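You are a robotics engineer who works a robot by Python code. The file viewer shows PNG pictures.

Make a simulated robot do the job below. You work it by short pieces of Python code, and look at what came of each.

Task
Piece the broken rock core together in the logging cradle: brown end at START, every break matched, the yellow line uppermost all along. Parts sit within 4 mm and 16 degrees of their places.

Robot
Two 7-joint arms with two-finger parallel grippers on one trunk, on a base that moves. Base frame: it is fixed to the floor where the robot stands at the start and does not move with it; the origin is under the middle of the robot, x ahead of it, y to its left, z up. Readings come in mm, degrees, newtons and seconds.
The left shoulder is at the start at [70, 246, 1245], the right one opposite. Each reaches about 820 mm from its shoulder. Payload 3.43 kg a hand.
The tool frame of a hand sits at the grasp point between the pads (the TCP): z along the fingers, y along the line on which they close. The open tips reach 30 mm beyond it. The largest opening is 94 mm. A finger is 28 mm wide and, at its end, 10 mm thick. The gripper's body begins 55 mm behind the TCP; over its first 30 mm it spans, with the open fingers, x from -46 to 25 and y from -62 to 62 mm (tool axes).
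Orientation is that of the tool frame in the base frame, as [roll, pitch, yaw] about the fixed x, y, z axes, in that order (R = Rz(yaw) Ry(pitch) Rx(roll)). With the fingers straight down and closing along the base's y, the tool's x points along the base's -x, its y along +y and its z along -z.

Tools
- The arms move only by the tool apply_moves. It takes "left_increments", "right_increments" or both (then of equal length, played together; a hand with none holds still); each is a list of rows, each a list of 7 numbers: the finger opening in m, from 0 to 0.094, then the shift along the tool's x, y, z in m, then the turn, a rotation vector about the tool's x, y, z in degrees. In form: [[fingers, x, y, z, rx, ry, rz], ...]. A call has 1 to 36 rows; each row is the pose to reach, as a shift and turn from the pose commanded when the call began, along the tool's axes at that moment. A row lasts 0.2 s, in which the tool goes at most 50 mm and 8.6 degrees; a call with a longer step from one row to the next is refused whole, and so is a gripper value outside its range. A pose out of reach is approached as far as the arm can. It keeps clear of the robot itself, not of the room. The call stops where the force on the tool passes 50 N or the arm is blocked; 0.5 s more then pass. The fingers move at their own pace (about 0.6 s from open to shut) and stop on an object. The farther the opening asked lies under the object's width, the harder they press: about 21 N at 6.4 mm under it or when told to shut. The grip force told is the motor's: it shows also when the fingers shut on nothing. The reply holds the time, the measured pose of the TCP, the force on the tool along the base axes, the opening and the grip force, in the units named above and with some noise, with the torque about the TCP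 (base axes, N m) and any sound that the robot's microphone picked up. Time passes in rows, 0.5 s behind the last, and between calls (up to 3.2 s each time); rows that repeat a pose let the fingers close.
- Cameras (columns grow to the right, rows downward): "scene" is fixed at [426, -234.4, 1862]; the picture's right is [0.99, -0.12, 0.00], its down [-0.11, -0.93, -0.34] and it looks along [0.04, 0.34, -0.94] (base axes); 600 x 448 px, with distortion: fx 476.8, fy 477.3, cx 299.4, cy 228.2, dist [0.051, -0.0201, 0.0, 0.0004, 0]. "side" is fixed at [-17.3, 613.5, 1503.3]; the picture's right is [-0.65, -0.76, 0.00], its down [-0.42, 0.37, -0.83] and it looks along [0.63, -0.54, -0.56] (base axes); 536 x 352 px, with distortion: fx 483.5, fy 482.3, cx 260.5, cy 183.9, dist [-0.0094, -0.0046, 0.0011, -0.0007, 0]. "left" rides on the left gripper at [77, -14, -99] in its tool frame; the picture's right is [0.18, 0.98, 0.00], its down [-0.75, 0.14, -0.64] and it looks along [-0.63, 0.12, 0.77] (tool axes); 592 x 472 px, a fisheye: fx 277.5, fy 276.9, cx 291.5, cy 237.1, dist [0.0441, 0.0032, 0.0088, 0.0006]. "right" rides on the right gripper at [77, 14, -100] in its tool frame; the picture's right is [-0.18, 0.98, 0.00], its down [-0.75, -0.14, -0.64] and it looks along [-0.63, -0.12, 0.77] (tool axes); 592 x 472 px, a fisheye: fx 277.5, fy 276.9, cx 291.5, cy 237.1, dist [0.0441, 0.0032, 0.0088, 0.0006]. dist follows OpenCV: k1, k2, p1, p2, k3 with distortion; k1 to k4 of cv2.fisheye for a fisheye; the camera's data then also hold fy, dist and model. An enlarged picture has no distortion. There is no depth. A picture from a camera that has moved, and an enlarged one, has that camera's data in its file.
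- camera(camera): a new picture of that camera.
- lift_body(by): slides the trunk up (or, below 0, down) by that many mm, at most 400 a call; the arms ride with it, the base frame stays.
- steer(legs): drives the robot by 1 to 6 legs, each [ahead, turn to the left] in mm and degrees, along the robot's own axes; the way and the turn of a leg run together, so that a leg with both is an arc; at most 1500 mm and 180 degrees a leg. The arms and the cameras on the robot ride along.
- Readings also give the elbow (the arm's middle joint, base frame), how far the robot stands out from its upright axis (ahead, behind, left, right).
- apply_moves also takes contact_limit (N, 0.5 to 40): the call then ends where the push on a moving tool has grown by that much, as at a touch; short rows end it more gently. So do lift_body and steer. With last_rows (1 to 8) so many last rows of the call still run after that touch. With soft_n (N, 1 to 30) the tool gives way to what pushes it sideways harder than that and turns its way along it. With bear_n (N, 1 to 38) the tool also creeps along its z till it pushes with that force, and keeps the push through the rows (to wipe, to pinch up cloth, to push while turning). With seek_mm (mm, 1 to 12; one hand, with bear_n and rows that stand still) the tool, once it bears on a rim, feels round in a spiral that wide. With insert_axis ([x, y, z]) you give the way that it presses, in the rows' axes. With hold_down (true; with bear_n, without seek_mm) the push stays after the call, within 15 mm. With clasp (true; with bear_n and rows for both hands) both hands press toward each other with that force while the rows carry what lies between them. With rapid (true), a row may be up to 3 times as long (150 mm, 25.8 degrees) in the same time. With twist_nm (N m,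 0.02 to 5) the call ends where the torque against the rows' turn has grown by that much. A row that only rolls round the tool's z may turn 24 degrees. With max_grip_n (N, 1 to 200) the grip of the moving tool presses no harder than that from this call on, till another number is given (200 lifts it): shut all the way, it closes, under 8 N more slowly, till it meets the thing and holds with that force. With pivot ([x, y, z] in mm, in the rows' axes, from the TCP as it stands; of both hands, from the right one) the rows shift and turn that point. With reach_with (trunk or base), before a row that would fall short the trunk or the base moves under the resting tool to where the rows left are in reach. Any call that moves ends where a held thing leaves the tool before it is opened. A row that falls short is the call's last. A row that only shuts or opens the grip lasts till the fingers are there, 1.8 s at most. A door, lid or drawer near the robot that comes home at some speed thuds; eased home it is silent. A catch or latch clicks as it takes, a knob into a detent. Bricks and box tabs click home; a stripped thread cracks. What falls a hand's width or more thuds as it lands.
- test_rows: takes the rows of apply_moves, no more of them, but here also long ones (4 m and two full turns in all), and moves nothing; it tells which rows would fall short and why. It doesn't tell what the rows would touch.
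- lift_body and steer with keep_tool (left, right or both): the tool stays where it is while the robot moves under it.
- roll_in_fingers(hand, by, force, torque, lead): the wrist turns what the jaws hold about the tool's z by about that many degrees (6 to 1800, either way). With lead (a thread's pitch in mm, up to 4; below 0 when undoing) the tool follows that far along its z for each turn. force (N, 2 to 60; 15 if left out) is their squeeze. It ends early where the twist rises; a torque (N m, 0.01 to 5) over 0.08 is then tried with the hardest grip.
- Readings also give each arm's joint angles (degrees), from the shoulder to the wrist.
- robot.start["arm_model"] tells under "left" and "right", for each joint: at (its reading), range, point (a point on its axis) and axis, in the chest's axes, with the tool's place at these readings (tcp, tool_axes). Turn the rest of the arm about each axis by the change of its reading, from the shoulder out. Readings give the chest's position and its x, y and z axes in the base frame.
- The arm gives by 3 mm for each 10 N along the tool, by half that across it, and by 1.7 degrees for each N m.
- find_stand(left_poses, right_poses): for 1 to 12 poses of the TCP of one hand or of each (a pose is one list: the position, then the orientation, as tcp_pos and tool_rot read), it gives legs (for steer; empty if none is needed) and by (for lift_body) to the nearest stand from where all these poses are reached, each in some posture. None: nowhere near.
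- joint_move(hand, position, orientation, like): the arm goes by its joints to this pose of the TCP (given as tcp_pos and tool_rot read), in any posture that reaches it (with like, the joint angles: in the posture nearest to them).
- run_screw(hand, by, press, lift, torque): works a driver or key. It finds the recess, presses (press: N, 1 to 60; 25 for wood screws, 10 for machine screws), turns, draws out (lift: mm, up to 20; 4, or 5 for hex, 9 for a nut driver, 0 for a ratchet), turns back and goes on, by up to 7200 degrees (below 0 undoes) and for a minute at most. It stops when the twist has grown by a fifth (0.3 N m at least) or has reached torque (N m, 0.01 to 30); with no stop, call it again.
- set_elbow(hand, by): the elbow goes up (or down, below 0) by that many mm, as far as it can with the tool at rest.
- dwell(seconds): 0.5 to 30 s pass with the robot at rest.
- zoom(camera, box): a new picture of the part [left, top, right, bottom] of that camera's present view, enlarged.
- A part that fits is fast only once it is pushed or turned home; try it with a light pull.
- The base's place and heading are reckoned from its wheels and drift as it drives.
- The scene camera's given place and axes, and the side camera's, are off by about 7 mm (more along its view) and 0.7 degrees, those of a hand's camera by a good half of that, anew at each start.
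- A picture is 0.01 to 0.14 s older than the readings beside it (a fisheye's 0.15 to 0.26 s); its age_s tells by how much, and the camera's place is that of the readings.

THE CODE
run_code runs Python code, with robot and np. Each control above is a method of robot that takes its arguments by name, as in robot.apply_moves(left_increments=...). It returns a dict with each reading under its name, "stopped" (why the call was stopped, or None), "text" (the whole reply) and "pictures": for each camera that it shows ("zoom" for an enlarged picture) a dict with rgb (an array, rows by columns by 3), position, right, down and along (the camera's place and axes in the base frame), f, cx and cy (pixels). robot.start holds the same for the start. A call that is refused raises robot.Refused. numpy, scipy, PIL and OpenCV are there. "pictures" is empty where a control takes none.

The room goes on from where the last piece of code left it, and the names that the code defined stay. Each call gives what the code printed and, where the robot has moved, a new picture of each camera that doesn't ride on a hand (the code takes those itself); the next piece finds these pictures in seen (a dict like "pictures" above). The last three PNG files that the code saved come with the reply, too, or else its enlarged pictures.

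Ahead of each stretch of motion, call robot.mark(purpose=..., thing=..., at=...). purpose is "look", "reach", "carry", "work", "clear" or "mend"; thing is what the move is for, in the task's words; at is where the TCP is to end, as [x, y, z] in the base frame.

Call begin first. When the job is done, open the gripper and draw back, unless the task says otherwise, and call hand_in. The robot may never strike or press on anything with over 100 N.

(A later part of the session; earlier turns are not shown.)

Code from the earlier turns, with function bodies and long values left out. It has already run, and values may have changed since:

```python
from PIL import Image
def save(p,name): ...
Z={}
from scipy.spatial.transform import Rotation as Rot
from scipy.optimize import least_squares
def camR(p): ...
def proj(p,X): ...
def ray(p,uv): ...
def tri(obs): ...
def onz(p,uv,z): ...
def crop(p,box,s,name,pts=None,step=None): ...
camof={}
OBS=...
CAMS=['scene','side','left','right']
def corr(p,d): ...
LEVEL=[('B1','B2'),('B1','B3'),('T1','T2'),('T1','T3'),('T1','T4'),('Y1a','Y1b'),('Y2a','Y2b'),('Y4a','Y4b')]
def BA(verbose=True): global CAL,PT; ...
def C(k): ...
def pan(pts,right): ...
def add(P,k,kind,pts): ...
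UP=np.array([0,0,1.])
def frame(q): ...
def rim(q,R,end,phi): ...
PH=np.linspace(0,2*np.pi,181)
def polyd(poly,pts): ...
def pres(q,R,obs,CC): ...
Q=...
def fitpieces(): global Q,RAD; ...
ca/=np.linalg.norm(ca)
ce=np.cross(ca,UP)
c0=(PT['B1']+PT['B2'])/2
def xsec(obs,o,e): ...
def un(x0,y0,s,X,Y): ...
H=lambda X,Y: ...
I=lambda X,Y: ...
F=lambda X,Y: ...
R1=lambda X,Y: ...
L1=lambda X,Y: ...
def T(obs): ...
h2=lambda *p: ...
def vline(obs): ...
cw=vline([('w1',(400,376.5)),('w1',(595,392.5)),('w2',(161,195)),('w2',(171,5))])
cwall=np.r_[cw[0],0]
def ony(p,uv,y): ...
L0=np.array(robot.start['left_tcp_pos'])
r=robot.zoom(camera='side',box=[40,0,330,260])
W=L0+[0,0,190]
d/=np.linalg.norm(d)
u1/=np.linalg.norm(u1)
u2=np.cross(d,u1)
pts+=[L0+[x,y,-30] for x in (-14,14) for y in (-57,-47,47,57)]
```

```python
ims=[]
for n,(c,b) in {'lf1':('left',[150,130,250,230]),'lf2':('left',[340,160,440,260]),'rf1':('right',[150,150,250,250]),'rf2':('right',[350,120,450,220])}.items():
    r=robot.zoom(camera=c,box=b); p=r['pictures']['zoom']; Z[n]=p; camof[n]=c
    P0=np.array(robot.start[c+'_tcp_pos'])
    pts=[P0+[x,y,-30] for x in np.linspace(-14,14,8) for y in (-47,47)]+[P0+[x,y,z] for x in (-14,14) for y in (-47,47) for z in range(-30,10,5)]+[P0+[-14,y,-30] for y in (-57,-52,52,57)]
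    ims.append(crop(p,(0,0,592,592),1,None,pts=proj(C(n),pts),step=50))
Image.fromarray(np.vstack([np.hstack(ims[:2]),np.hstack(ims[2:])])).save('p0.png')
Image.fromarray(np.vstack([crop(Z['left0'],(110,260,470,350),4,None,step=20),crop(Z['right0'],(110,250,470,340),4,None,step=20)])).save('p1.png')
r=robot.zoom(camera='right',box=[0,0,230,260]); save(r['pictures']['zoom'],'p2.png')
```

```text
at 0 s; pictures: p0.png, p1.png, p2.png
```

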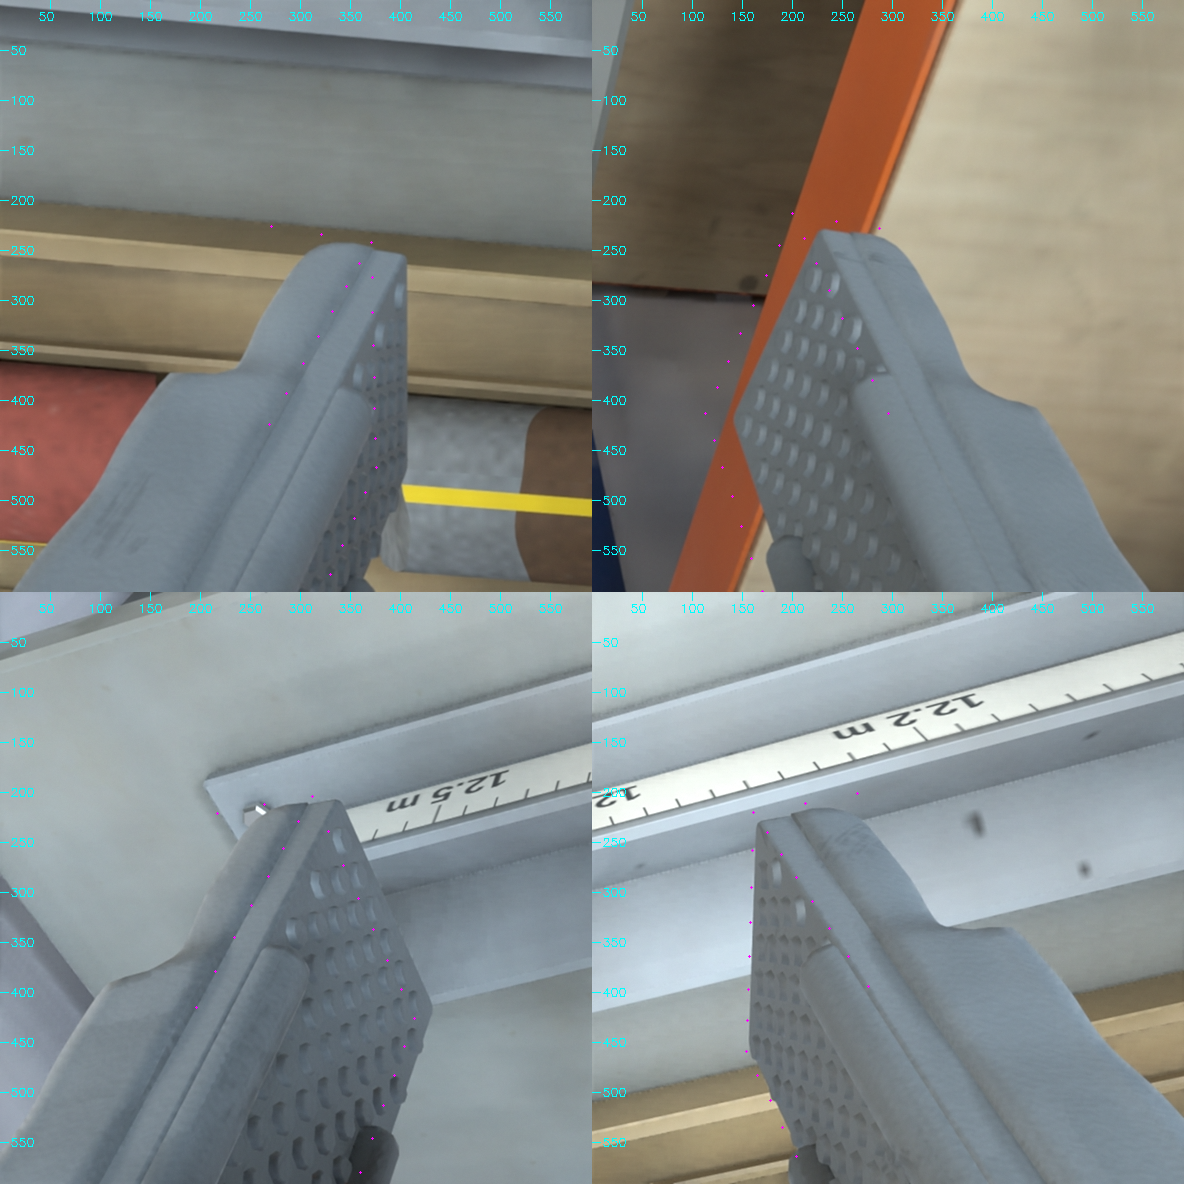

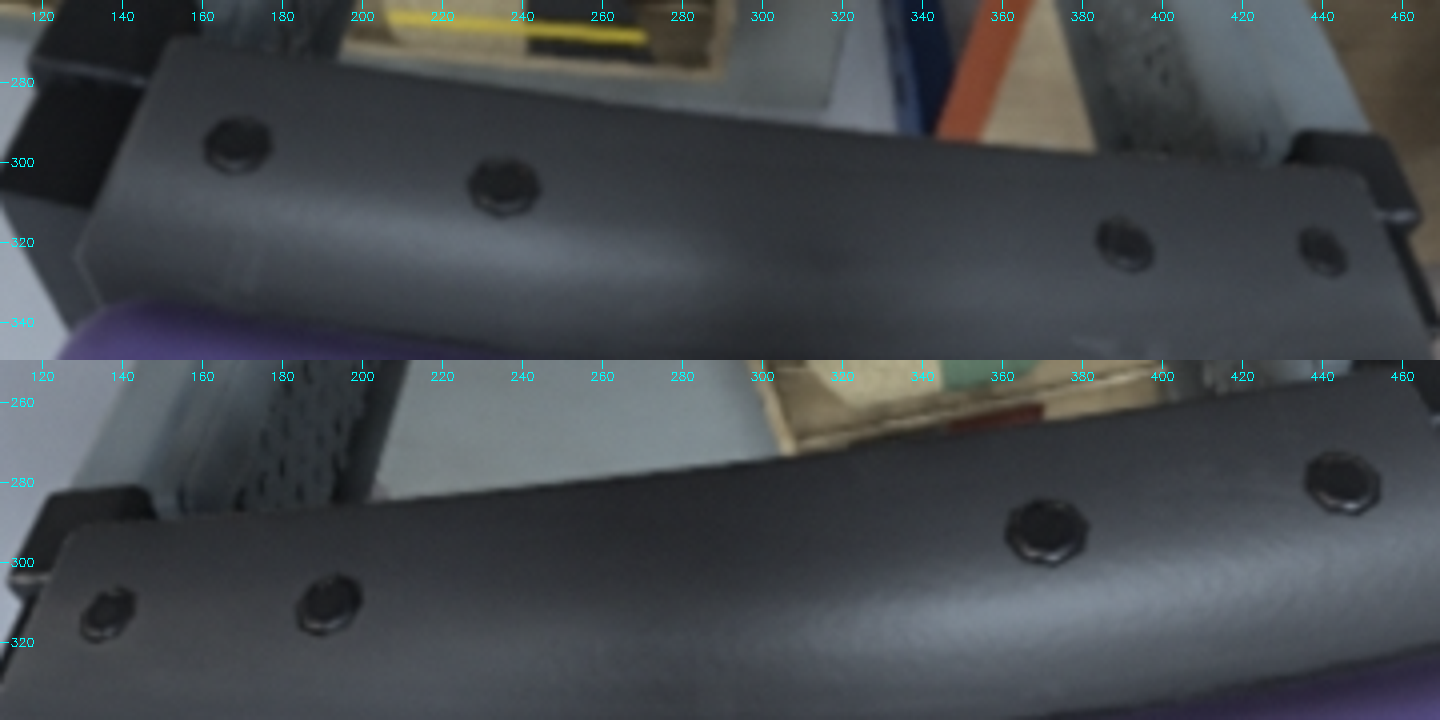

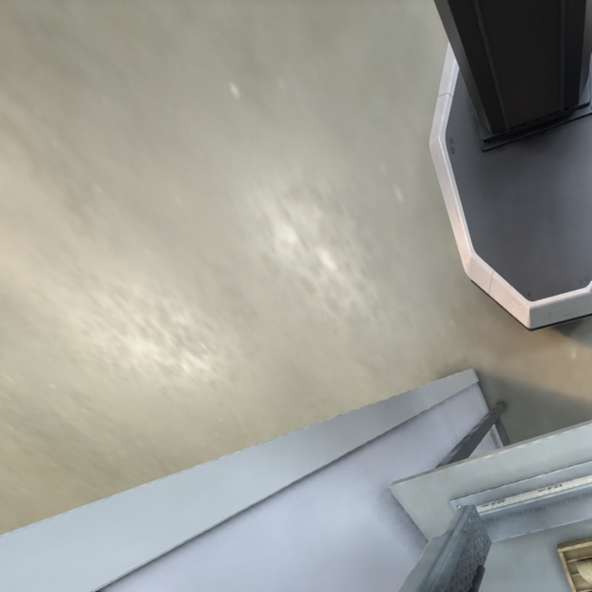

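```python
def RT(rot): return Rot.from_euler('xyz',rot,degrees=True).as_matrix()
# stations: tool readings. 'moved' = after the drive
ST={'L0':dict(p=np.array(robot.start['left_tcp_pos']),R=RT(robot.start['left_tool_rot']),moved=False),'R0':dict(p=np.array(robot.start['right_tcp_pos']),R=RT(robot.start['right_tool_rot']),moved=False)}
stof={k:('L0' if camof[k]=='left' else 'R0') for k in Z if camof[k] in('left','right')}
HE={}
for c,s in (('left','L0'),('right','R0')):
    p=Z[c+'0']; HE[c]=(ST[s]['R'].T@(p['position']-ST[s]['p']),ST[s]['R'].T@camR(p)); print(HE[c])
u4=lambda y0,X,Y:un(110,y0,4,X,Y); hf=lambda X,Y:un(0,0,2,X,Y)
TOBS=[('L0','lf1',('t',1,-1),(406,254)),('L0','lf1',('t',-1,-1),(407,468)),('L0','lf2',('t',1,1),(231,229)),('L0','lf2',('t',-1,1),(141,418)),
('R0','rf1',('t',1,-1),(338,208)),('R0','rf1',('t',-1,-1),(433,416)),('R0','rf2',('t',1,1),(166,228)),('R0','rf2',('t',-1,1),(157,460)),
('R0','gr',('t',-1,-1),hf(555,503)),('R0','gr',('t',1,-1),hf(640,539)),('L0','gl',('t',-1,-1),hf(634,425)),('L0','gl',('t',1,-1),hf(700,477)),
('L0','left0',('s',2,-1),u4(260,238,144)),('L0','left0',('s',1,-1),u4(260,504,186)),('L0','left0',('s',1,1),u4(260,1125,245)),('L0','left0',('s',2,1),u4(260,1323,251)),
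('R0','right0',('s',2,-1),u4(250,107,254)),('R0','right0',('s',1,-1),u4(250,329,244)),('R0','right0',('s',1,1),u4(250,1047,171)),('R0','right0',('s',2,1),u4(250,1343,122)),
('L0','gl',('s',2,1),hf(328,314)),('L0','gl',('s',1,1),hf(406,282)),('L0','gl',('s',1,-1),hf(588,207)),('R0','gr',('s',2,1),hf(545,301)),('R0','gr',('s',1,1),hf(590,282))]
G=np.zeros(3); SN={}; TP=np.array([13.5,47,30,19,20,38,-55.]); GP=np.array([550,200,0.])
def g2w(p,R,g):
    Rz=Rot.from_euler('z',g[2],degrees=True).as_matrix(); return Rz@(p-GP)+GP+[g[0],g[1],0],Rz@R
def w2g(p,R,g=None):
    g=G if g is None else g
    Rz=Rot.from_euler('z',g[2],degrees=True).as_matrix(); return Rz.T@(p-GP-[g[0],g[1],0])+GP,Rz.T@R
def toolw(s,g=None,sn=None):
    g=G if g is None else g; sn=SN if sn is None else sn
    p,R=ST[s]['p'],ST[s]['R']
    if ST[s]['moved']: p,R=g2w(p,R,g)
    if s in sn: p=p+sn[s][:3]; R=Rot.from_rotvec(np.radians(sn[s][3:])).as_matrix()@R
    return p,R
def C(k,cal=None,g=None,sn=None):
    cal=CAL if cal is None else cal; c=camof[k]; q=Z[k]
    if c in HE:
        p,R=toolw(stof[k],g,sn); q=dict(q); q['position']=p+R@HE[c][0]; q['right'],q['down'],q['along']=(R@HE[c][1]).T
    return corr(q,cal[c])
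def BA(verbose=False):
    global CAL,PT,G,SN,TP
    names=[n for n in OBS if len(OBS[n])>1]; X0=np.array([PT[n] if n in PT else tri([(C(k),uv) for k,uv in OBS[n].items()])[0] for n in names])
    keys=set(k for n in names for k in OBS[n])|set(t[1] for t in TOBS)
    sts=sorted(set(stof[k] for k in keys if k in stof)|set(t[0] for t in TOBS)); ns=len(sts)
    def un_(x): return dict(zip(CAMS,x[:24].reshape(4,6))),x[24:27],x[27:34],dict(zip(sts,x[34:34+6*ns].reshape(-1,6))),dict(zip(names,x[34+6*ns:].reshape(-1,3)))
    def res(x,rep=False):
        cal,g,tp,sn,X=un_(x); out=[]; CC={k:C(k,cal,g,sn) for k in keys}
        for n in names:
            rr={k:(proj(CC[k],X[n])[0]-uv) for k,uv in OBS[n].items()}
            if rep: 
                bad={k:np.round(v,1).tolist() for k,v in rr.items() if verbose or np.abs(v).max()>2}
                if bad: print(n,X[n],bad)
            for k,v in rr.items(): out+=list(v/(.5 if 'dist' in Z[k] else 1.0))
        TW={s:toolw(s,g,sn) for s in sts}
        for s,k,f,uv in TOBS:
            P=np.array([tp[0]*f[1],tp[1]*f[2],tp[2]]) if f[0]=='t' else np.array([tp[3],tp[3+f[1]]*f[2],tp[6]])
            v=proj(CC[k],TW[s][0]+TW[s][1]@P)[0]-uv; out+=list(v/(.7 if 'dist' in Z[k] else 2.5 if camof[k] in HE else 1.2))
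            if rep and (verbose or np.abs(v).max()>3): print(s,k,f,v)
        for i,c in enumerate(CAMS): out+=list(cal[c]/(np.array([4,4,7,.45,.45,.45])*(1 if i<2 else .6)))
        out+=list(g/[10,10,2]); out+=list((tp-[13.5,47,30,19,20,38,-55])/[.7,.5,.7,5,5,5,8])
        for s in sts: out+=list(sn[s]/[.4,.4,.4,.1,.1,.1])
        for a,b in LEVEL: out.append((X[a][2]-X[b][2])/.4)
        return np.array(out)
    x0=np.r_[np.ravel([CAL[c] for c in CAMS]),G,TP,np.ravel([SN.get(s,np.zeros(6)) for s in sts]),X0.ravel()]
    s=least_squares(res,x0,loss='soft_l1',f_scale=2,max_nfev=15,x_scale='jac')
    res(s.x,True); CAL,G,TP,SN,PT=un_(s.x); sd=np.sqrt(np.diag(np.linalg.inv(s.jac.T@s.jac)))
    print(CAL,'\nG',G,sd[24:27],'TP',TP,'\nSN',SN,'\nsd left',sd[12:18],'sd pt',sd[34+6*ns:37+6*ns],'B1',PT['B1'],'Y1a',PT['Y1a'],'T4',PT['T4'])
BA(True); fitpieces()
# clearance of right arm to wall end during arc
sh=np.array([70,-246]); el=np.array([247,-321]); wr=np.array([358,-22])
for t in np.linspace(0,1,6):
    th=np.radians(-33*t); r_=40/np.radians(-33); pos=np.array([r_*np.sin(th),r_*(1-np.cos(th))]); Rz=np.array([[np.cos(th),-np.sin(th)],[np.sin(th),np.cos(th)]])
    pl=np.array([Rz@v+pos for v in (sh,el,wr)]); print(t,pl.ravel(),abs(polyd(pl,np.array([[312.,-359]]))),Rz@[70,246]+pos)
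```

```text
(array([ 77.9 , -13.39, -99.59]), array([[ 0.18, -0.75, -0.63],
       [ 0.98,  0.14,  0.12],
       [ 0.  , -0.64,  0.77]]))
(array([ 76.43,  15.97, -98.71]), array([[-0.19, -0.75, -0.63],
       [ 0.98, -0.14, -0.12],
       [ 0.  , -0.64,  0.77]]))
B1 [420.39 362.89 858.75] {'h': [0.7, -0.1], 'f': [0.7, 0.2], 'l1': [0.7, -0.8], 'r1': [0.0, 1.0]}
B2 [490.63 369.2  858.72] {'f': [0.6, 0.2], 'k': [-0.4, -0.3], 'l1': [0.2, -0.0]}
B3 [ 473.77 -226.71  858.71] {'i': [-0.7, 0.5], 'g': [1.2, 0.4], 'r2': [1.2, 1.3]}
Y1a [599.87 384.58 904.02] {'a': [-0.9, 0.4], 'd': [-0.4, 0.2], 'k': [-0.7, -0.9], 'l2': [-0.2, -0.3], 'r1': [0.2, -0.1], 'r4': [-0.4, -0.1]}
Y1b [606.15 304.25 904.04] {'a': [0.1, -0.4], 'd': [-0.3, -0.8], 'r1': [-0.1, -0.6], 'r4': [-0.3, -0.6]}
Y2a [714.27  65.53 894.46] {'c': [0.2, -0.1], 'e': [-0.2, 1.1], 'l3': [-0.7, 0.5]}
Y2b [721.04 -27.87 894.43] {'c': [-0.1, -0.0], 'e': [0.0, -0.4], 'l3': [0.1, -0.2]}
Y4a [701.59 397.42 906.57] {'a': [-0.2, 0.1], 'l2': [0.3, 0.2], 'r4': [-0.4, -0.1]}
Y4b [710.12 292.19 906.48] {'a': [-0.1, 0.1], 'd': [0.4, -1.3], 'l2': [0.8, -0.3]}
T1 [548.15 422.83 867.28] {'a': [0.4, 0.5], 'k': [0.7, 0.6], 'l2': [0.0, 1.1], 'r1': [-0.1, -0.1], 'r4': [0.5, -0.1]}
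T2 [590.02 -74.29 867.45] {'c': [2.5, -1.7], 'e': [0.4, 0.5], 'l3': [-0.1, -0.1], 'r3': [-0.7, -0.9]}
T3 [766.49 441.02 867.08] {'a': [-0.7, -0.7], 'l2': [-0.6, 0.5]}
T4 [807.9  -56.92 867.29] {'c': [-0.5, 0.6], 'e': [-1.0, -0.4]}
S1 [479.66 285.81 882.32] {'h': [0.1, 0.4], 'f': [-0.1, 0.9], 'l1': [-0.5, -0.0], 'r1': [0.8, 0.9]}
S2 [483.67 280.02 885.6 ] {'h': [0.2, -0.3], 'f': [-0.2, 0.2], 'l1': [-0.3, -0.2], 'r1': [-0.1, 0.0]}
V0 [457.57 345.01 863.19] {'h': [-0.2, -0.2], 'r1': [-0.2, 0.1]}
L0 lf1 ('t', 1, -1) [0.58 0.08]
L0 lf1 ('t', -1, -1) [0.62 1.74]
L0 lf2 ('t', 1, 1) [-1.31 -2.31]
L0 lf2 ('t', -1, 1) [ 1.35 -0.03]
R0 rf1 ('t', 1, -1) [ 0.29 -0.91]
R0 rf1 ('t', -1, -1) [-0.51  1.54]
R0 rf2 ('t', 1, 1) [-0.32  1.27]
R0 rf2 ('t', -1, 1) [ 1.33 -4.82]
R0 gr ('t', -1, -1) [-1.17 -0.67]
R0 gr ('t', 1, -1) [ 0.24 -0.71]
L0 gl ('t', -1, -1) [ 0.57 -0.49]
L0 gl ('t', 1, -1) [-1.44 -0.02]
L0 left0 ('s', 2, -1) [0.11 0.16]
L0 left0 ('s', 1, -1) [-0.07  0.04]
L0 left0 ('s', 1, 1) [-0.21 -0.23]
L0 left0 ('s', 2, 1) [-0.21  0.03]
R0 right0 ('s', 2, -1) [-0.07 -0.  ]
R0 right0 ('s', 1, -1) [-0.37  0.07]
R0 right0 ('s', 1, 1) [-0.09  0.06]
R0 right0 ('s', 2, 1) [0.24 0.06]
L0 gl ('s', 2, 1) [0.37 0.01]
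L0 gl ('s', 1, 1) [ 0.59 -0.04]
L0 gl ('s', 1, -1) [-0.13  0.51]
R0 gr ('s', 2, 1) [-0.26  0.41]
R0 gr ('s', 1, 1) [-0.35  0.29]
{'scene': array([ 1.75, -4.71,  8.12,  0.51,  0.36, -0.18]), 'side': array([ 1.  ,  1.09, -1.66, -0.16,  0.14, -0.35]), 'left': array([-2.92, -1.67, -7.1 ,  0.13, -0.5 ,  0.07]), 'right': array([-2.14,  3.05,  1.26, -0.58, -0.17, -0.17])} 
G [ 0. -0. -0.] [10. 10.  2.] TP [ 13.63  47.35  30.16  23.59  21.55  39.26 -62.48] 
SN {'L0': array([-0.22,  0.07,  0.33, -0.03,  0.02, -0.11]), 'R0': array([ 0.21, -0.11, -0.31, -0.02, -0.05, -0.03])} 
sd left [0.23 0.57 0.91 0.14 0.09 0.09] sd pt [0.8  0.52 1.32] B1 [420.39 362.89 858.75] Y1a [599.87 384.58 904.02] T4 [807.9  -56.92 867.29]
[ 25.33 882.     4.8 ] 0.7170401981779718
P1 [616.68 338.9  881.81   4.84  47.39 -30.22   0.01  -0.01  -0.11   0.58] 2.3094804106243405
P4 [712.34 346.62 882.03   4.78  41.92 -14.94   0.39   0.5    0.34  -0.41] 1.4831603941771685
P3 [630.   179.78 882.05   4.85  46.88  44.63  -0.31   0.37   0.61  -0.11] 2.3609423463018686
P6 [725.67 187.36 882.     4.85  43.67  29.89   0.01   0.6   -0.03   0.02] 0.762276798095206
P5 [643.48  20.22 882.02   4.83  47.36  60.44  -0.58   0.     0.53   0.06] 2.149011521748901
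P2 [739.17  27.77 882.04   4.65  41.53 -60.87  -0.18  -0.45   0.54  -0.07] 3.5814856116449434
0.0 [  70. -246.  247. -321.  358.  -22.] [75.29] [ 70. 246.]
0.2 [  49.24 -252.88  216.45 -347.72  361.08  -63.46] [90.27] [105.79 235.86]
0.4 [  27.84 -257.32  183.03 -370.76  359.38 -105.  ] [100.96] [140.18 221.68]
0.6000000000000001 [   6.06 -259.27  147.19 -389.8   352.91 -146.07] [106.08] [172.72 203.64]
0.8 [ -15.8  -258.71  109.39 -404.59  341.76 -186.13] [105.56] [202.96 181.98]
1.0 [ -37.45 -255.64   70.15 -414.94  326.09 -224.64] [99.42] [230.51 156.98]
at 0 s; pictures: none, as the robot has not moved
```

```python
robot.mark(purpose='reach',thing='brown-grey core piece',at=[460,391,1040])
r=robot.steer(legs=[[40,-33]],keep_tool='left'); print(r['text'])
if r['stopped'] is None:
    r=robot.lift_body(by=-70); print(r['text'])
last=r
r=robot.camera(camera='left'); print(r.keys()); save(r['pictures']['left'],'p0.png')
```

```text
t: 5.8
left_tcp_pos: [462.6, 387.3, 1112.1]
left_tool_rot: [180.0, 0.0, 179.4]
left_contact_force: [-0.4, -0.1, 0.0]
left_ft_torque: [-0.02, 0.0, -0.01]
left_opening: 94.0
left_finger_force: 0.0
left_joint angles: [170.2, 8.1, -80.1, 127.6, 25.4, -50.6, -42.7]
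left_elbow: [315.2, 182.1, 1522.8]
right_tcp_pos: [323.6, -228.7, 1164.3]
right_tool_rot: [179.9, 0.0, 146.1]
right_contact_force: [-0.1, -0.4, -0.6]
right_ft_torque: [-0.02, 0.0, -0.01]
right_opening: 94.2
right_finger_force: 0.0
right_joint angles: [143.1, 20.3, 61.2, 116.5, 111.8, 80.2, -128.7]
right_elbow: [67.9, -415.2, 1458.7]
trunk travel left (down, up): [-826.0, 14.0]
robot x, y, heading: [39.6, -11.6, -33.5]
stands out: [419.0, 272.0, 627.0, 391.0]
chest position: [38.3, -10.1, 1246.2]
chest axes: [[0.8338, -0.5521, 0.0], [0.5521, 0.8338, -0.0001], [0.0001, 0.0001, 1.0]]
t: 7.2
left_tcp_pos: [461.2, 387.6, 1041.3]
left_tool_rot: [180.0, 0.0, 179.5]
left_contact_force: [-0.4, 0.5, -0.1]
left_ft_torque: [0.01, -0.01, 0.05]
left_opening: 94.0
left_finger_force: 0.1
left_joint angles: [170.2, 7.9, -80.3, 127.6, 25.5, -50.8, -42.8]
left_elbow: [314.0, 184.1, 1455.5]
right_tcp_pos: [323.5, -227.8, 1094.9]
right_tool_rot: [179.9, 0.0, 146.1]
right_contact_force: [0.6, -0.6, -0.2]
right_ft_torque: [-0.02, 0.0, 0.01]
right_opening: 94.2
right_finger_force: 0.1
right_joint angles: [143.1, 20.4, 61.3, 116.5, 111.7, 80.4, -128.7]
right_elbow: [67.8, -415.5, 1393.5]
trunk travel left (down, up): [-756.0, 84.0]
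robot x, y, heading: [39.6, -11.6, -33.5]
stands out: [418.0, 272.0, 627.0, 391.0]
chest position: [37.3, -11.8, 1175.2]
chest axes: [[0.8338, -0.552, -0.0002], [0.552, 0.8338, 0.0002], [0.0001, -0.0003, 1.0]]
dict_keys(['stopped', 'text', 'taken', 'pictures'])
at 7 s; pictures: scene, side, p0.png
```

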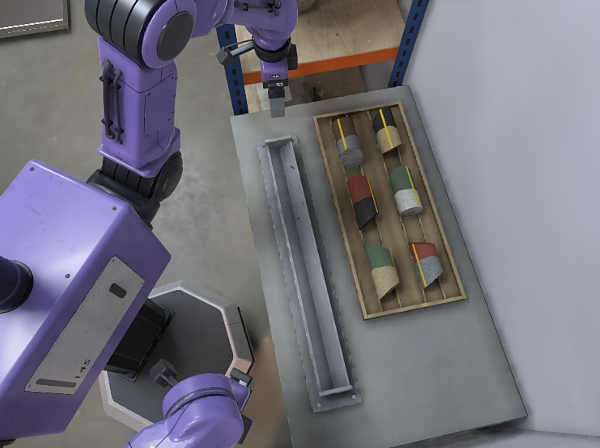

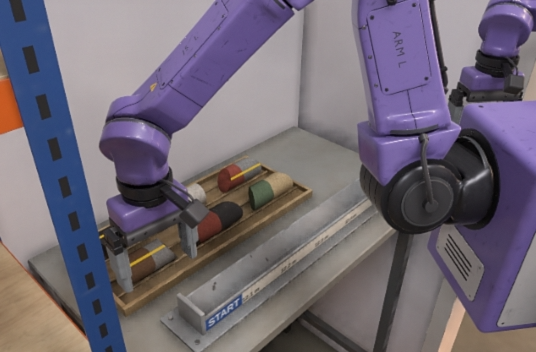

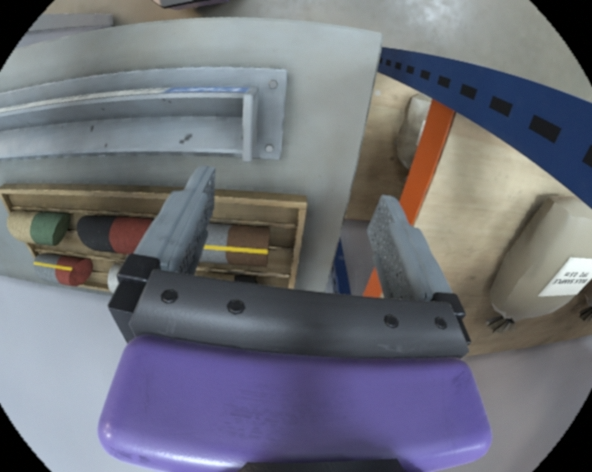

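```python
def station(name,r):
    global CUR
    ST[name]=dict(p=np.array(r['left_tcp_pos']),R=RT(r['left_tool_rot']),moved=True); CUR=name
def shot(n,c,box=None):
    r=robot.zoom(camera=c,box=[int(b) for b in box]) if box is not None else robot.camera(camera=c)
    Z[n]=r['pictures']['zoom' if box is not None else c]; camof[n]=c
    if c=='left': stof[n]=CUR
    return Z[n]
def show(n,f,pts=None,s=2,box=None):
    p=Z[n]; return crop(p,box or (0,0,p['rgb'].shape[1],p['rgb'].shape[0]),s,f,pts=None if pts is None else proj(C(n),pts),step=50)
station('L1',last)
for i,(n,c,b) in enumerate([('L1a','left',[150,55,320,225]),('L1b','left',[0,120,160,290]),('L1s','side',[95,180,225,300])]):
    p=shot(n,c,b); print(p['position'],p['along']*100); show(n,f'p{i}.png',np.array(list(PT.values())))
print(ST['L1']['R'].T@(Z['L1a']['position']-ST['L1']['p']))
print(ST['L1']['R'].T@camR(Z['L1a'])*100, HE['left'][1]*100)
```

```text
[ 384.4  374.1 1140.6] [ 63.14  11.35 -76.71]
[ 384.4  374.1 1140.6] [ 63.14  11.35 -76.71]
[ -17.4  613.5 1503.3] [ 62.69 -54.15 -56.01]
[ 76.68 -14.17 -99.3 ]
[[ 18.42 -75.41 -63.04]
 [ 98.29  14.06  11.9 ]
 [ -0.11 -64.15  76.71]] [[ 18.19 -75.3  -63.23]
 [ 98.33  13.97  11.65]
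 [  0.06 -64.3   76.59]]
at 7 s; pictures: p0.png, p1.png, p2.png
```

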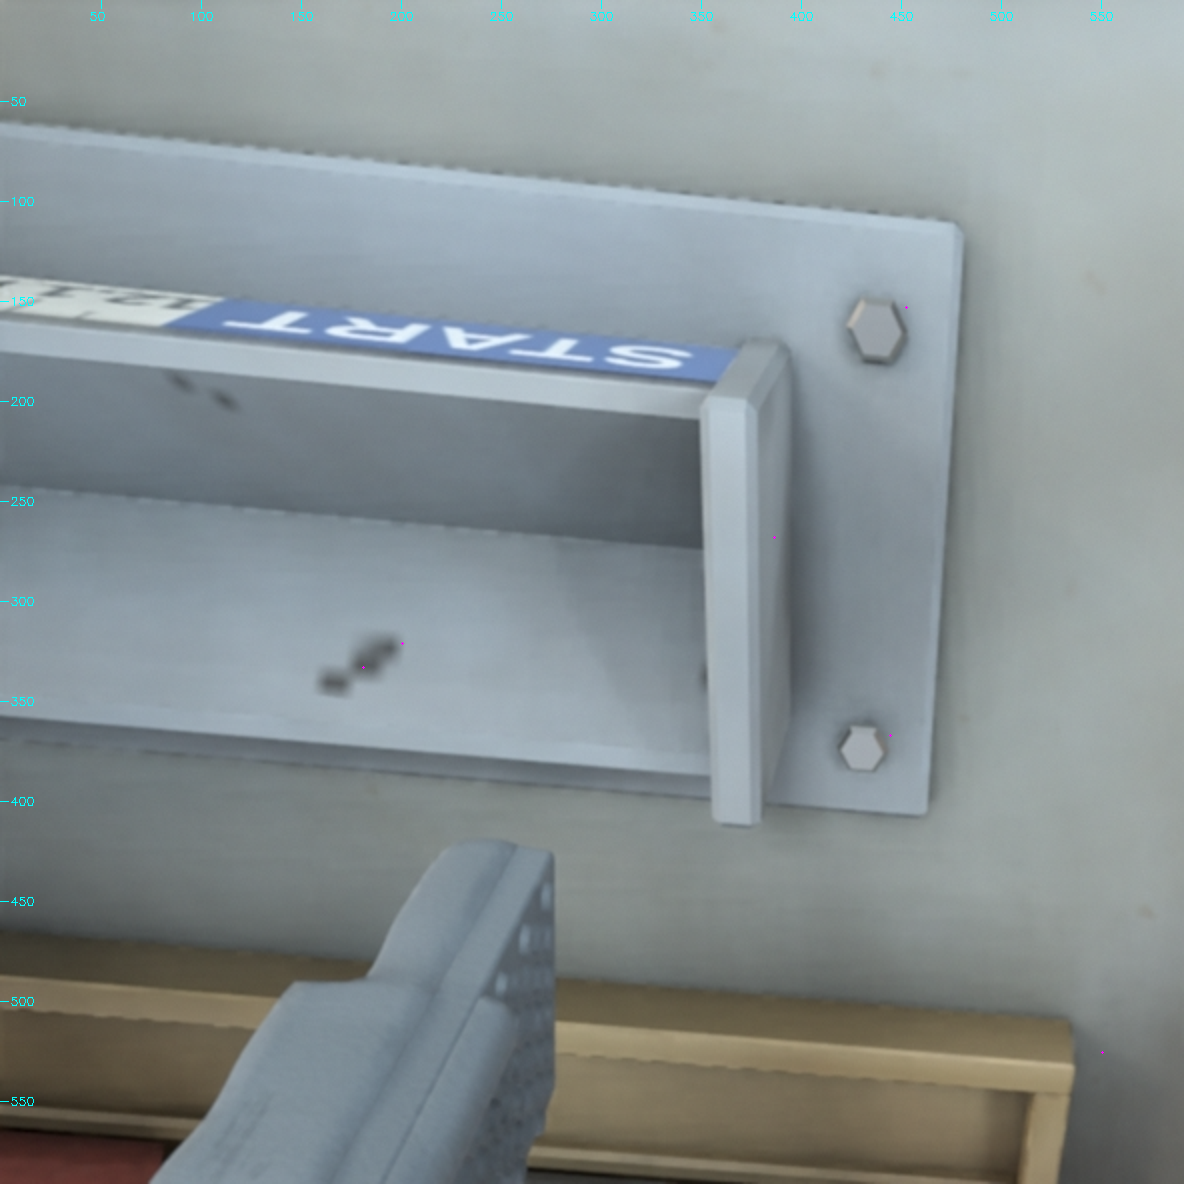

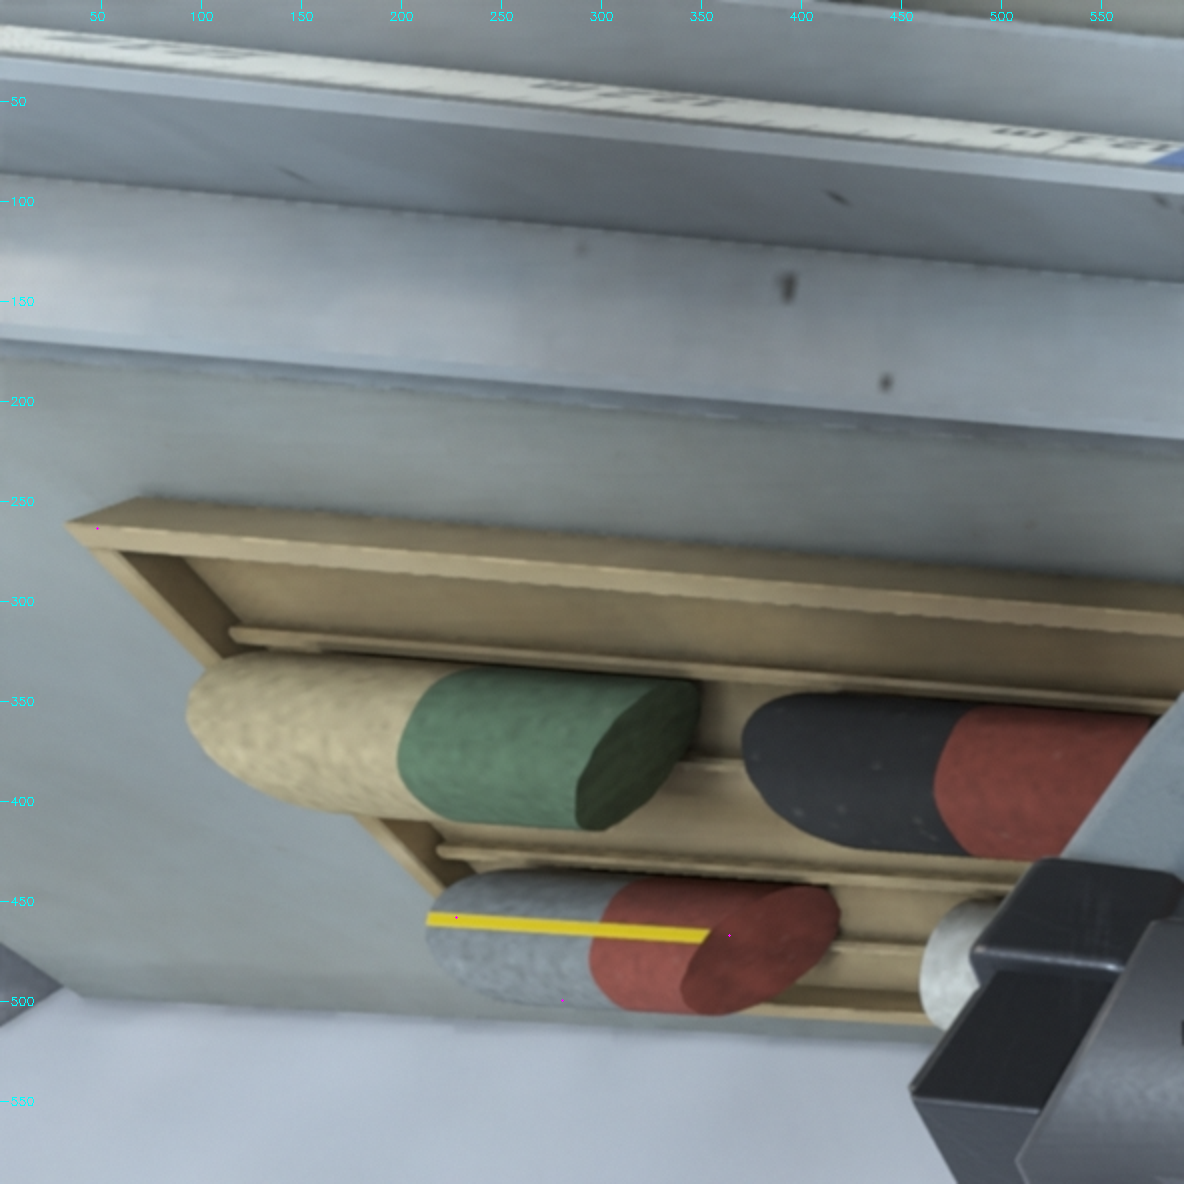

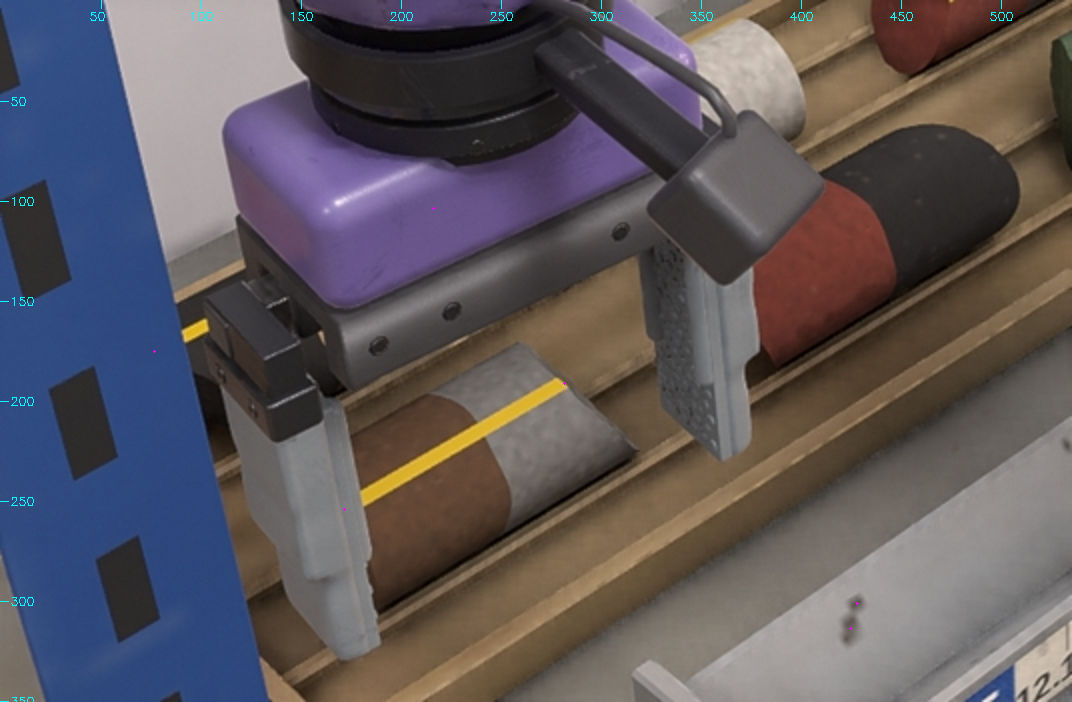

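```python
RAWST={}
def station(name,r,pic=None,hand='left',moved=True):
    global CUR
    if pic is None:
        pic=robot.camera(camera=hand)['pictures'][hand]; Z[name]=pic; camof[name]=hand; stof[name]=name
    RAWST[name]=dict(p=np.array(r[hand+'_tcp_pos']),R=RT(r[hand+'_tool_rot']),cp=np.array(pic['position']),cR=camR(pic),moved=moved); CUR=name
    setst(name)
def setst(n):
    s=RAWST[n]; R=s['cR']@HE['left'][1].T; ST[n]=dict(p=s['cp']-R@HE['left'][0],R=R,moved=s['moved'])
def updHE():
    t=np.array([s['R'].T@(s['cp']-s['p']) for s in RAWST.values()]); Rm=Rot.from_matrix([s['R'].T@s['cR'] for s in RAWST.values()]).mean().as_matrix()
    HE['left']=(np.clip(t.mean(0),[76.5,-14.5,-99.5],[77.5,-13.5,-98.5]),Rm); print('HE',t.mean(0),t.std(0))
    for n in RAWST: setst(n)
station('L0',robot.start,Z['left0'],moved=False); station('L1',last,Z['L1a']); updHE()
HE['right']=(np.array([76.8,14.3,-99.7]),HE['right'][1]); ST['R0']['p']=Z['right0']['position']-ST['R0']['R']@HE['right'][0]
def ob(k,**kw):
    for n,uv in kw.items(): OBS.setdefault(n,{})[k]=hf(*uv)
ob('L1a',B1=(878,332),B2=(861,749),S1=(374,656),S2=(334,683),T1=(1074,1068))
ob('L1b',T2=(66,522),Y2a=(706,937),Y2b=(427,918))
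TOBS+=[('L1','L1s',('s',2,1),hf(378,346)),('L1','L1s',('s',1,1),hf(451,311)),('L1','L1s',('s',1,-1),hf(620,231)),('L1','L1s',('t',1,-1),hf(723,461)),('L1','L1s',('t',-1,-1),hf(661,403))]
BA(); fitpieces()
def cradle():
    global ca,ce,c0,ZSEAT,S0
    ca=PT['B1']-PT['B3']; ca[2]=0; ca/=np.linalg.norm(ca); ce=np.cross(ca,UP); c0=(PT['B1']+PT['B2'])/2; c0[2]=0
    ni=xsec([H(153,336),I(118,1112),F(519,517),R1(428,200),L1(970,196)],c0,ce)[0]; ap=xsec([H(423,420),I(410,1042),F(515,445),R1(171,372),L1(970,457)],c0,ce)[0]; fi=xsec([H(678,235),I(745,965),F(236,222),R1(253,645),L1(972,825)],c0,ce)[0]
    S0=np.mean([T(o)[1][1] for o in ([H(110,340),R1(441,163)],[H(423,420),R1(171,372)],[H(715,232),R1(240,678)],[H(92,260),R1(563,185)],[H(718,146),R1(340,725)])])
    ZSEAT=ap[1]+RAD*2**.5; print('cradle yaw',np.degrees(np.arctan2(-ca[0],ca[1])),c0,ni,ap,fi,'S0',S0,'end',T([I(828,955),('g',(268,68))])[1][1],'seat',ZSEAT)
cradle()
```

```text
HE [ 77.29 -13.78 -99.44] [0.61 0.39 0.14]
T2 [588.88 -71.84 868.59] {'c': [2.2, -1.7]}
R0 rf2 ('t', -1, 1) [ 0.98 -4.74]
{'scene': array([ 0.94, -5.44, 12.74,  0.56,  0.38, -0.19]), 'side': array([ 0.57,  1.72,  0.98, -0.15,  0.13, -0.33]), 'left': array([-2.54, -1.87, -7.1 ,  0.13, -0.52,  0.07]), 'right': array([-0.48,  2.49,  2.4 , -0.57, -0.13, -0.17])} 
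G [-2.82  5.61  0.51] [0.78 0.67 0.15] TP [ 13.61  47.23  30.05  23.47  21.49  39.15 -62.31] 
SN {'L0': array([-0.18,  0.08,  0.11, -0.  , -0.  , -0.1 ]), 'L1': array([-0.  ,  0.01,  0.04, -0.01,  0.03,  0.  ]), 'R0': array([ 0.17, -0.14, -0.12,  0.01, -0.06, -0.02])} 
sd left [0.21 0.56 0.85 0.14 0.09 0.09] sd pt [0.77 0.5  1.18] B1 [420.29 363.33 859.86] Y1a [598.89 384.88 905.  ] T4 [805.86 -54.55 868.46]
[ 25.21 883.04   4.79] 0.7135801221981598
P1 [615.64 339.4  882.88   4.83  47.18 -30.24   0.01  -0.01  -0.11   0.58] 2.3614063872939717
P4 [710.83 347.22 883.1    4.78  41.84 -14.85   0.41   0.5    0.34  -0.41] 1.5258477859965647
P3 [628.86 181.01 883.11   4.84  46.67  44.61  -0.31   0.37   0.61  -0.11] 2.330310704093348
P6 [724.09 188.6  882.96   4.84  43.47  30.17   0.02   0.61  -0.02   0.02] 0.8013702362566898
P5 [642.25  22.18 883.05   4.82  47.11  60.37  -0.58   0.     0.53   0.06] 2.0955744546494923
P2 [737.5   29.38 883.14   4.64  41.66 -60.8   -0.18  -0.45   0.53  -0.04] 3.54493212479821
cradle yaw 5.168280904728877 [455.15 366.42   0.  ] [-25.72 890.04] [  0.15 863.94] [ 25.85 889.7 ] S0 -21.415159667452237 end -567.3064415657462 seat 899.5933147560943
at 7 s; pictures: none, as the robot has not moved
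```

```python
from scipy.spatial.transform import Slerp
def ori(a,sg,tilt):
    e=np.cross(a,UP); t=np.radians(tilt); z=-(np.cos(t)*UP+np.sin(t)*e); x=sg*a; return np.c_[x,np.cross(z,x),z]
def gpose(c,a,sg,tilt,d=5.5,back=0):
    R=ori(a,sg,tilt); return (np.asarray(c,float)-R[:,2]*(30-d+back),R)
def torows(poses,opens,start):
    p0,R0=start
    return [[float(o)/1000]+list(map(float,R0.T@(p-p0)/1000))+list(map(float,Rot.from_matrix(R0.T@R).as_rotvec(degrees=True))) for (p,R),o in zip(poses,opens)]
def path(wps,v=36,w=8.0,blend=12,ramp=2.5):
    # dense polyline through poses, corners rounded over ~blend mm, then timed with ease in/out
    P=[];Rq=[]
    for (p0,R0),(p1,R1_) in zip(wps[:-1],wps[1:]):
        ang=np.degrees(Rot.from_matrix(R0.T@R1_).magnitude()); n=int(max(np.linalg.norm(p1-p0),ang*1.5,2)*2)
        t=np.linspace(0,1,n,endpoint=False); P+=list(p0+np.outer(t,p1-p0)); Rq+=list(Slerp([0,1],Rot.from_matrix([R0,R1_]))(t).as_quat())
    P.append(wps[-1][0]); Rq.append(Rot.from_matrix(wps[-1][1]).as_quat()); P=np.array(P); Rq=np.array(Rq)
    for i in range(1,len(Rq)):
        if Rq[i]@Rq[i-1]<0: Rq[i]*=-1
    X=np.c_[P,Rq]; k=min(int(blend*2),len(X)-2)
    if k>0 and len(wps)>2:
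        ker=np.hanning(2*k+3)[1:-1]; ker/=ker.sum(); Xp=np.r_[2*X[0]-X[k:0:-1],X,2*X[-1]-X[-2:-k-2:-1]]
        X=np.array([np.convolve(Xp[:,j],ker,'valid') for j in range(7)]).T
    Rr=Rot.from_quat(X[:,3:]); ds=np.maximum(np.linalg.norm(np.diff(X[:,:3],axis=0),axis=1)/v,np.degrees((Rr[:-1].inv()*Rr[1:]).magnitude())/w)
    s=np.r_[0,np.cumsum(ds+1e-9)]; n=1
    while True:
        i=np.arange(n)+.5; sp=np.minimum(1,np.minimum(i,n-i)/ramp)
        if sp.sum()>=s[-1]: break
        n+=1
    u=np.cumsum(sp)/sp.sum()*s[-1]; Y=np.array([np.interp(u,s,X[:,j]) for j in range(7)]).T
    return [(y[:3],Rot.from_quat(y[3:]).as_matrix()) for y in Y]
def brief(r):
    p,R=g2w(np.array(r['left_tcp_pos']),RT(r['left_tool_rot']),G)
    print('t',r['t'],'stop',r['stopped'],'| p',p,'F',r['left_contact_force'],'M',r['left_ft_torque'],'open',r['left_opening'],r['left_finger_force'],'| J',r['left_joint angles'],'elb',r['left_elbow'],'chest z',r['chest position'][2])
    for l in r['text'].split('\n'):
        if not l.startswith(('t:','left_','right_','trunk','robot x','stands','chest')) or 'mean' in l: print('   ',l)
def play(poses,opens,**kw):
    global CMD,OPEN,last
    if np.isscalar(opens): opens=[opens]*len(poses)
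    last=robot.apply_moves(left_increments=torows(poses,opens,CMD),**kw); brief(last); OPEN=opens[-1]
    CMD=poses[-1] if last['stopped'] is None else g2w(np.array(last['left_tcp_pos']),RT(last['left_tool_rot']),G)
    return last['stopped'] is None
def test(poses): print(len(poses),'rows:',robot.test_rows(left_increments=torows(poses,[OPEN]*len(poses),CMD))['text'])
def mark(pu,th,pose): robot.mark(purpose=pu,thing=th,at=[round(float(x),1) for x in w2g(*pose)[0]])
def err(n):
    p,R=toolw(n); print('measured-commanded',p-CMD[0],Rot.from_matrix(R@CMD[1].T).as_rotvec(degrees=True))
CMD=toolw('L1'); OPEN=94
ta,te=frame([0,0,0,4.8])
pre=gpose(Q['P1'][:3],ta,1,-26,back=50)
ps=path([CMD,pre]); test(ps)
mark('reach','brown-grey core piece',gpose(Q['P1'][:3],ta,1,-26))
play(ps,64)
station('L2',last); err('L2'); show('L2','p0.png',np.array(list(PT.values())))
```

```text
14 rows: every row is in reach
t 11.9 stop None | p [582.72 336.93 949.6 ] F [-0.4, -0.5, 0.0] M [0.0, 0.01, 0.0] open 63.8 0.0 | J [104.2, -2.5, -73.4, 129.1, 140.4, -82.4, -163.2] elb [474.2, 10.5, 1240.1] chest z 1176.1
    left joints allow a turn about the tool's z of: [30.0, -360.0]
measured-commanded [-0.74  0.37 -1.  ] [ 0.23 -0.34 -0.13]
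at 12 s; pictures: scene, side, p0.png
```

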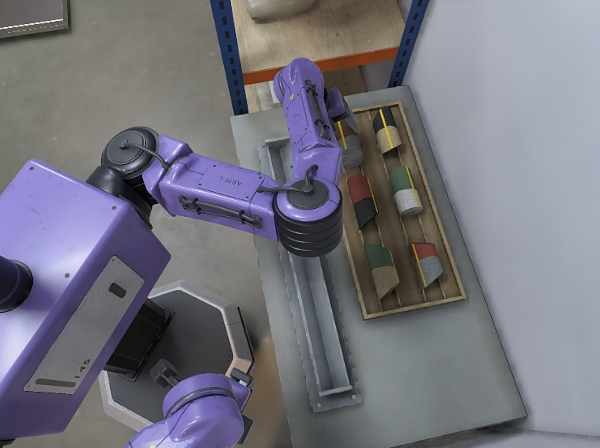

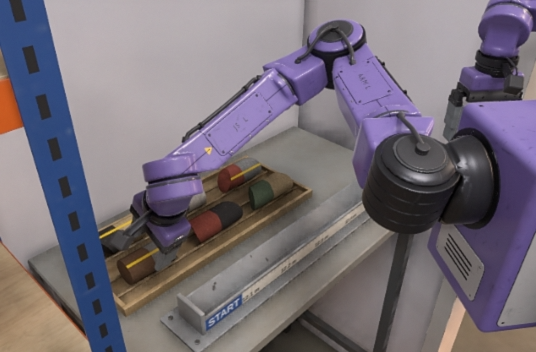

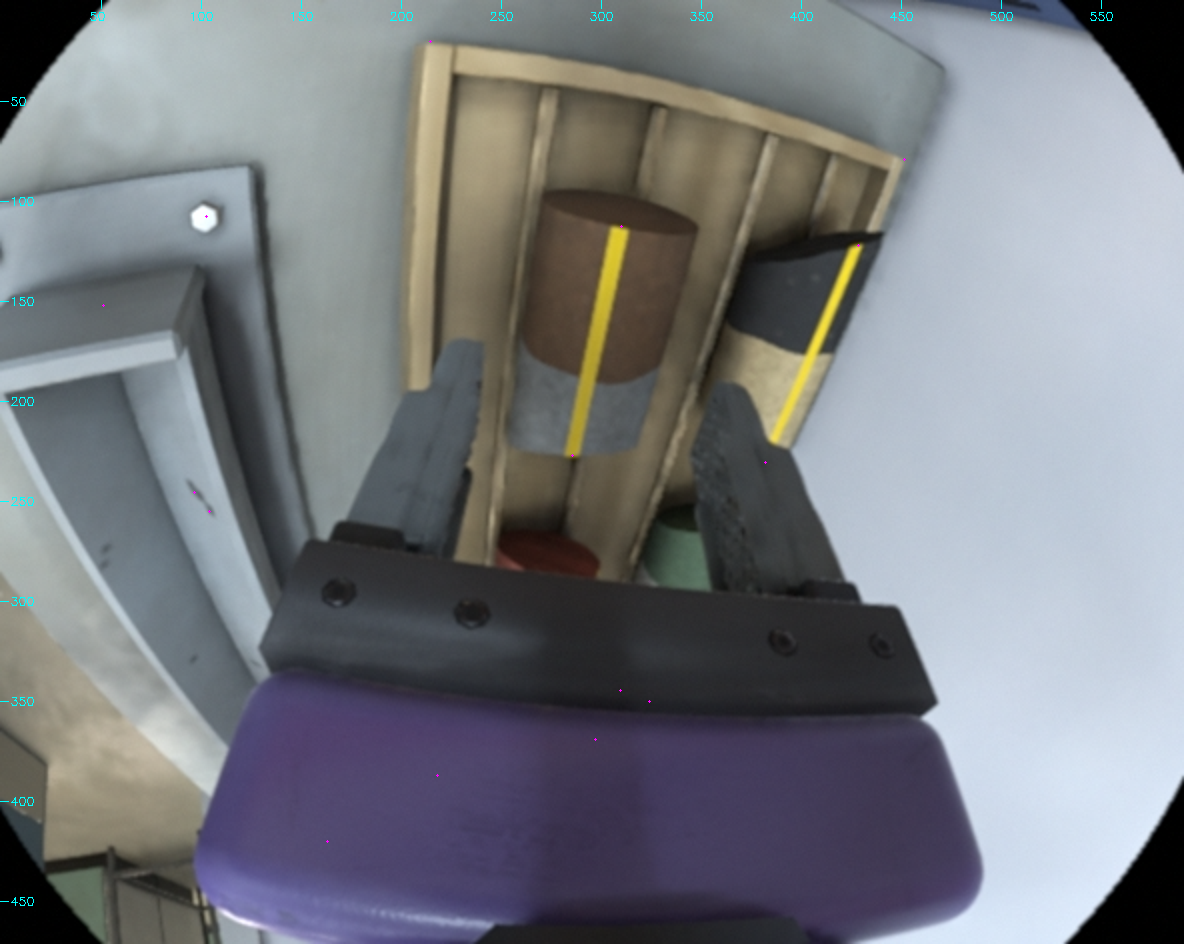

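```python
def outline(q,R=None,n=3):
    R=RAD if R is None else R
    y=np.radians([q[5]]); A=rim(q,R,'A',y)[0]; B=rim(q,R,'B',y)[0]
    return np.r_[rim(q,R,'A',PH[::n]),rim(q,R,'B',PH[::n]),np.linspace(A,B,15)]
pts=np.r_[np.array(list(PT.values())),outline(Q['P1']),outline(Q['P4'])]
for i,(n,c,b) in enumerate([('L2a','left',[220,80,380,240]),('L2b','left',[0,80,180,270]),('L2c','left',[200,10,460,230])]):
    p=shot(n,c,b); show(n,f'p{i}.png',pts)
```

```text
at 12 s; pictures: p0.png, p1.png, p2.png
```

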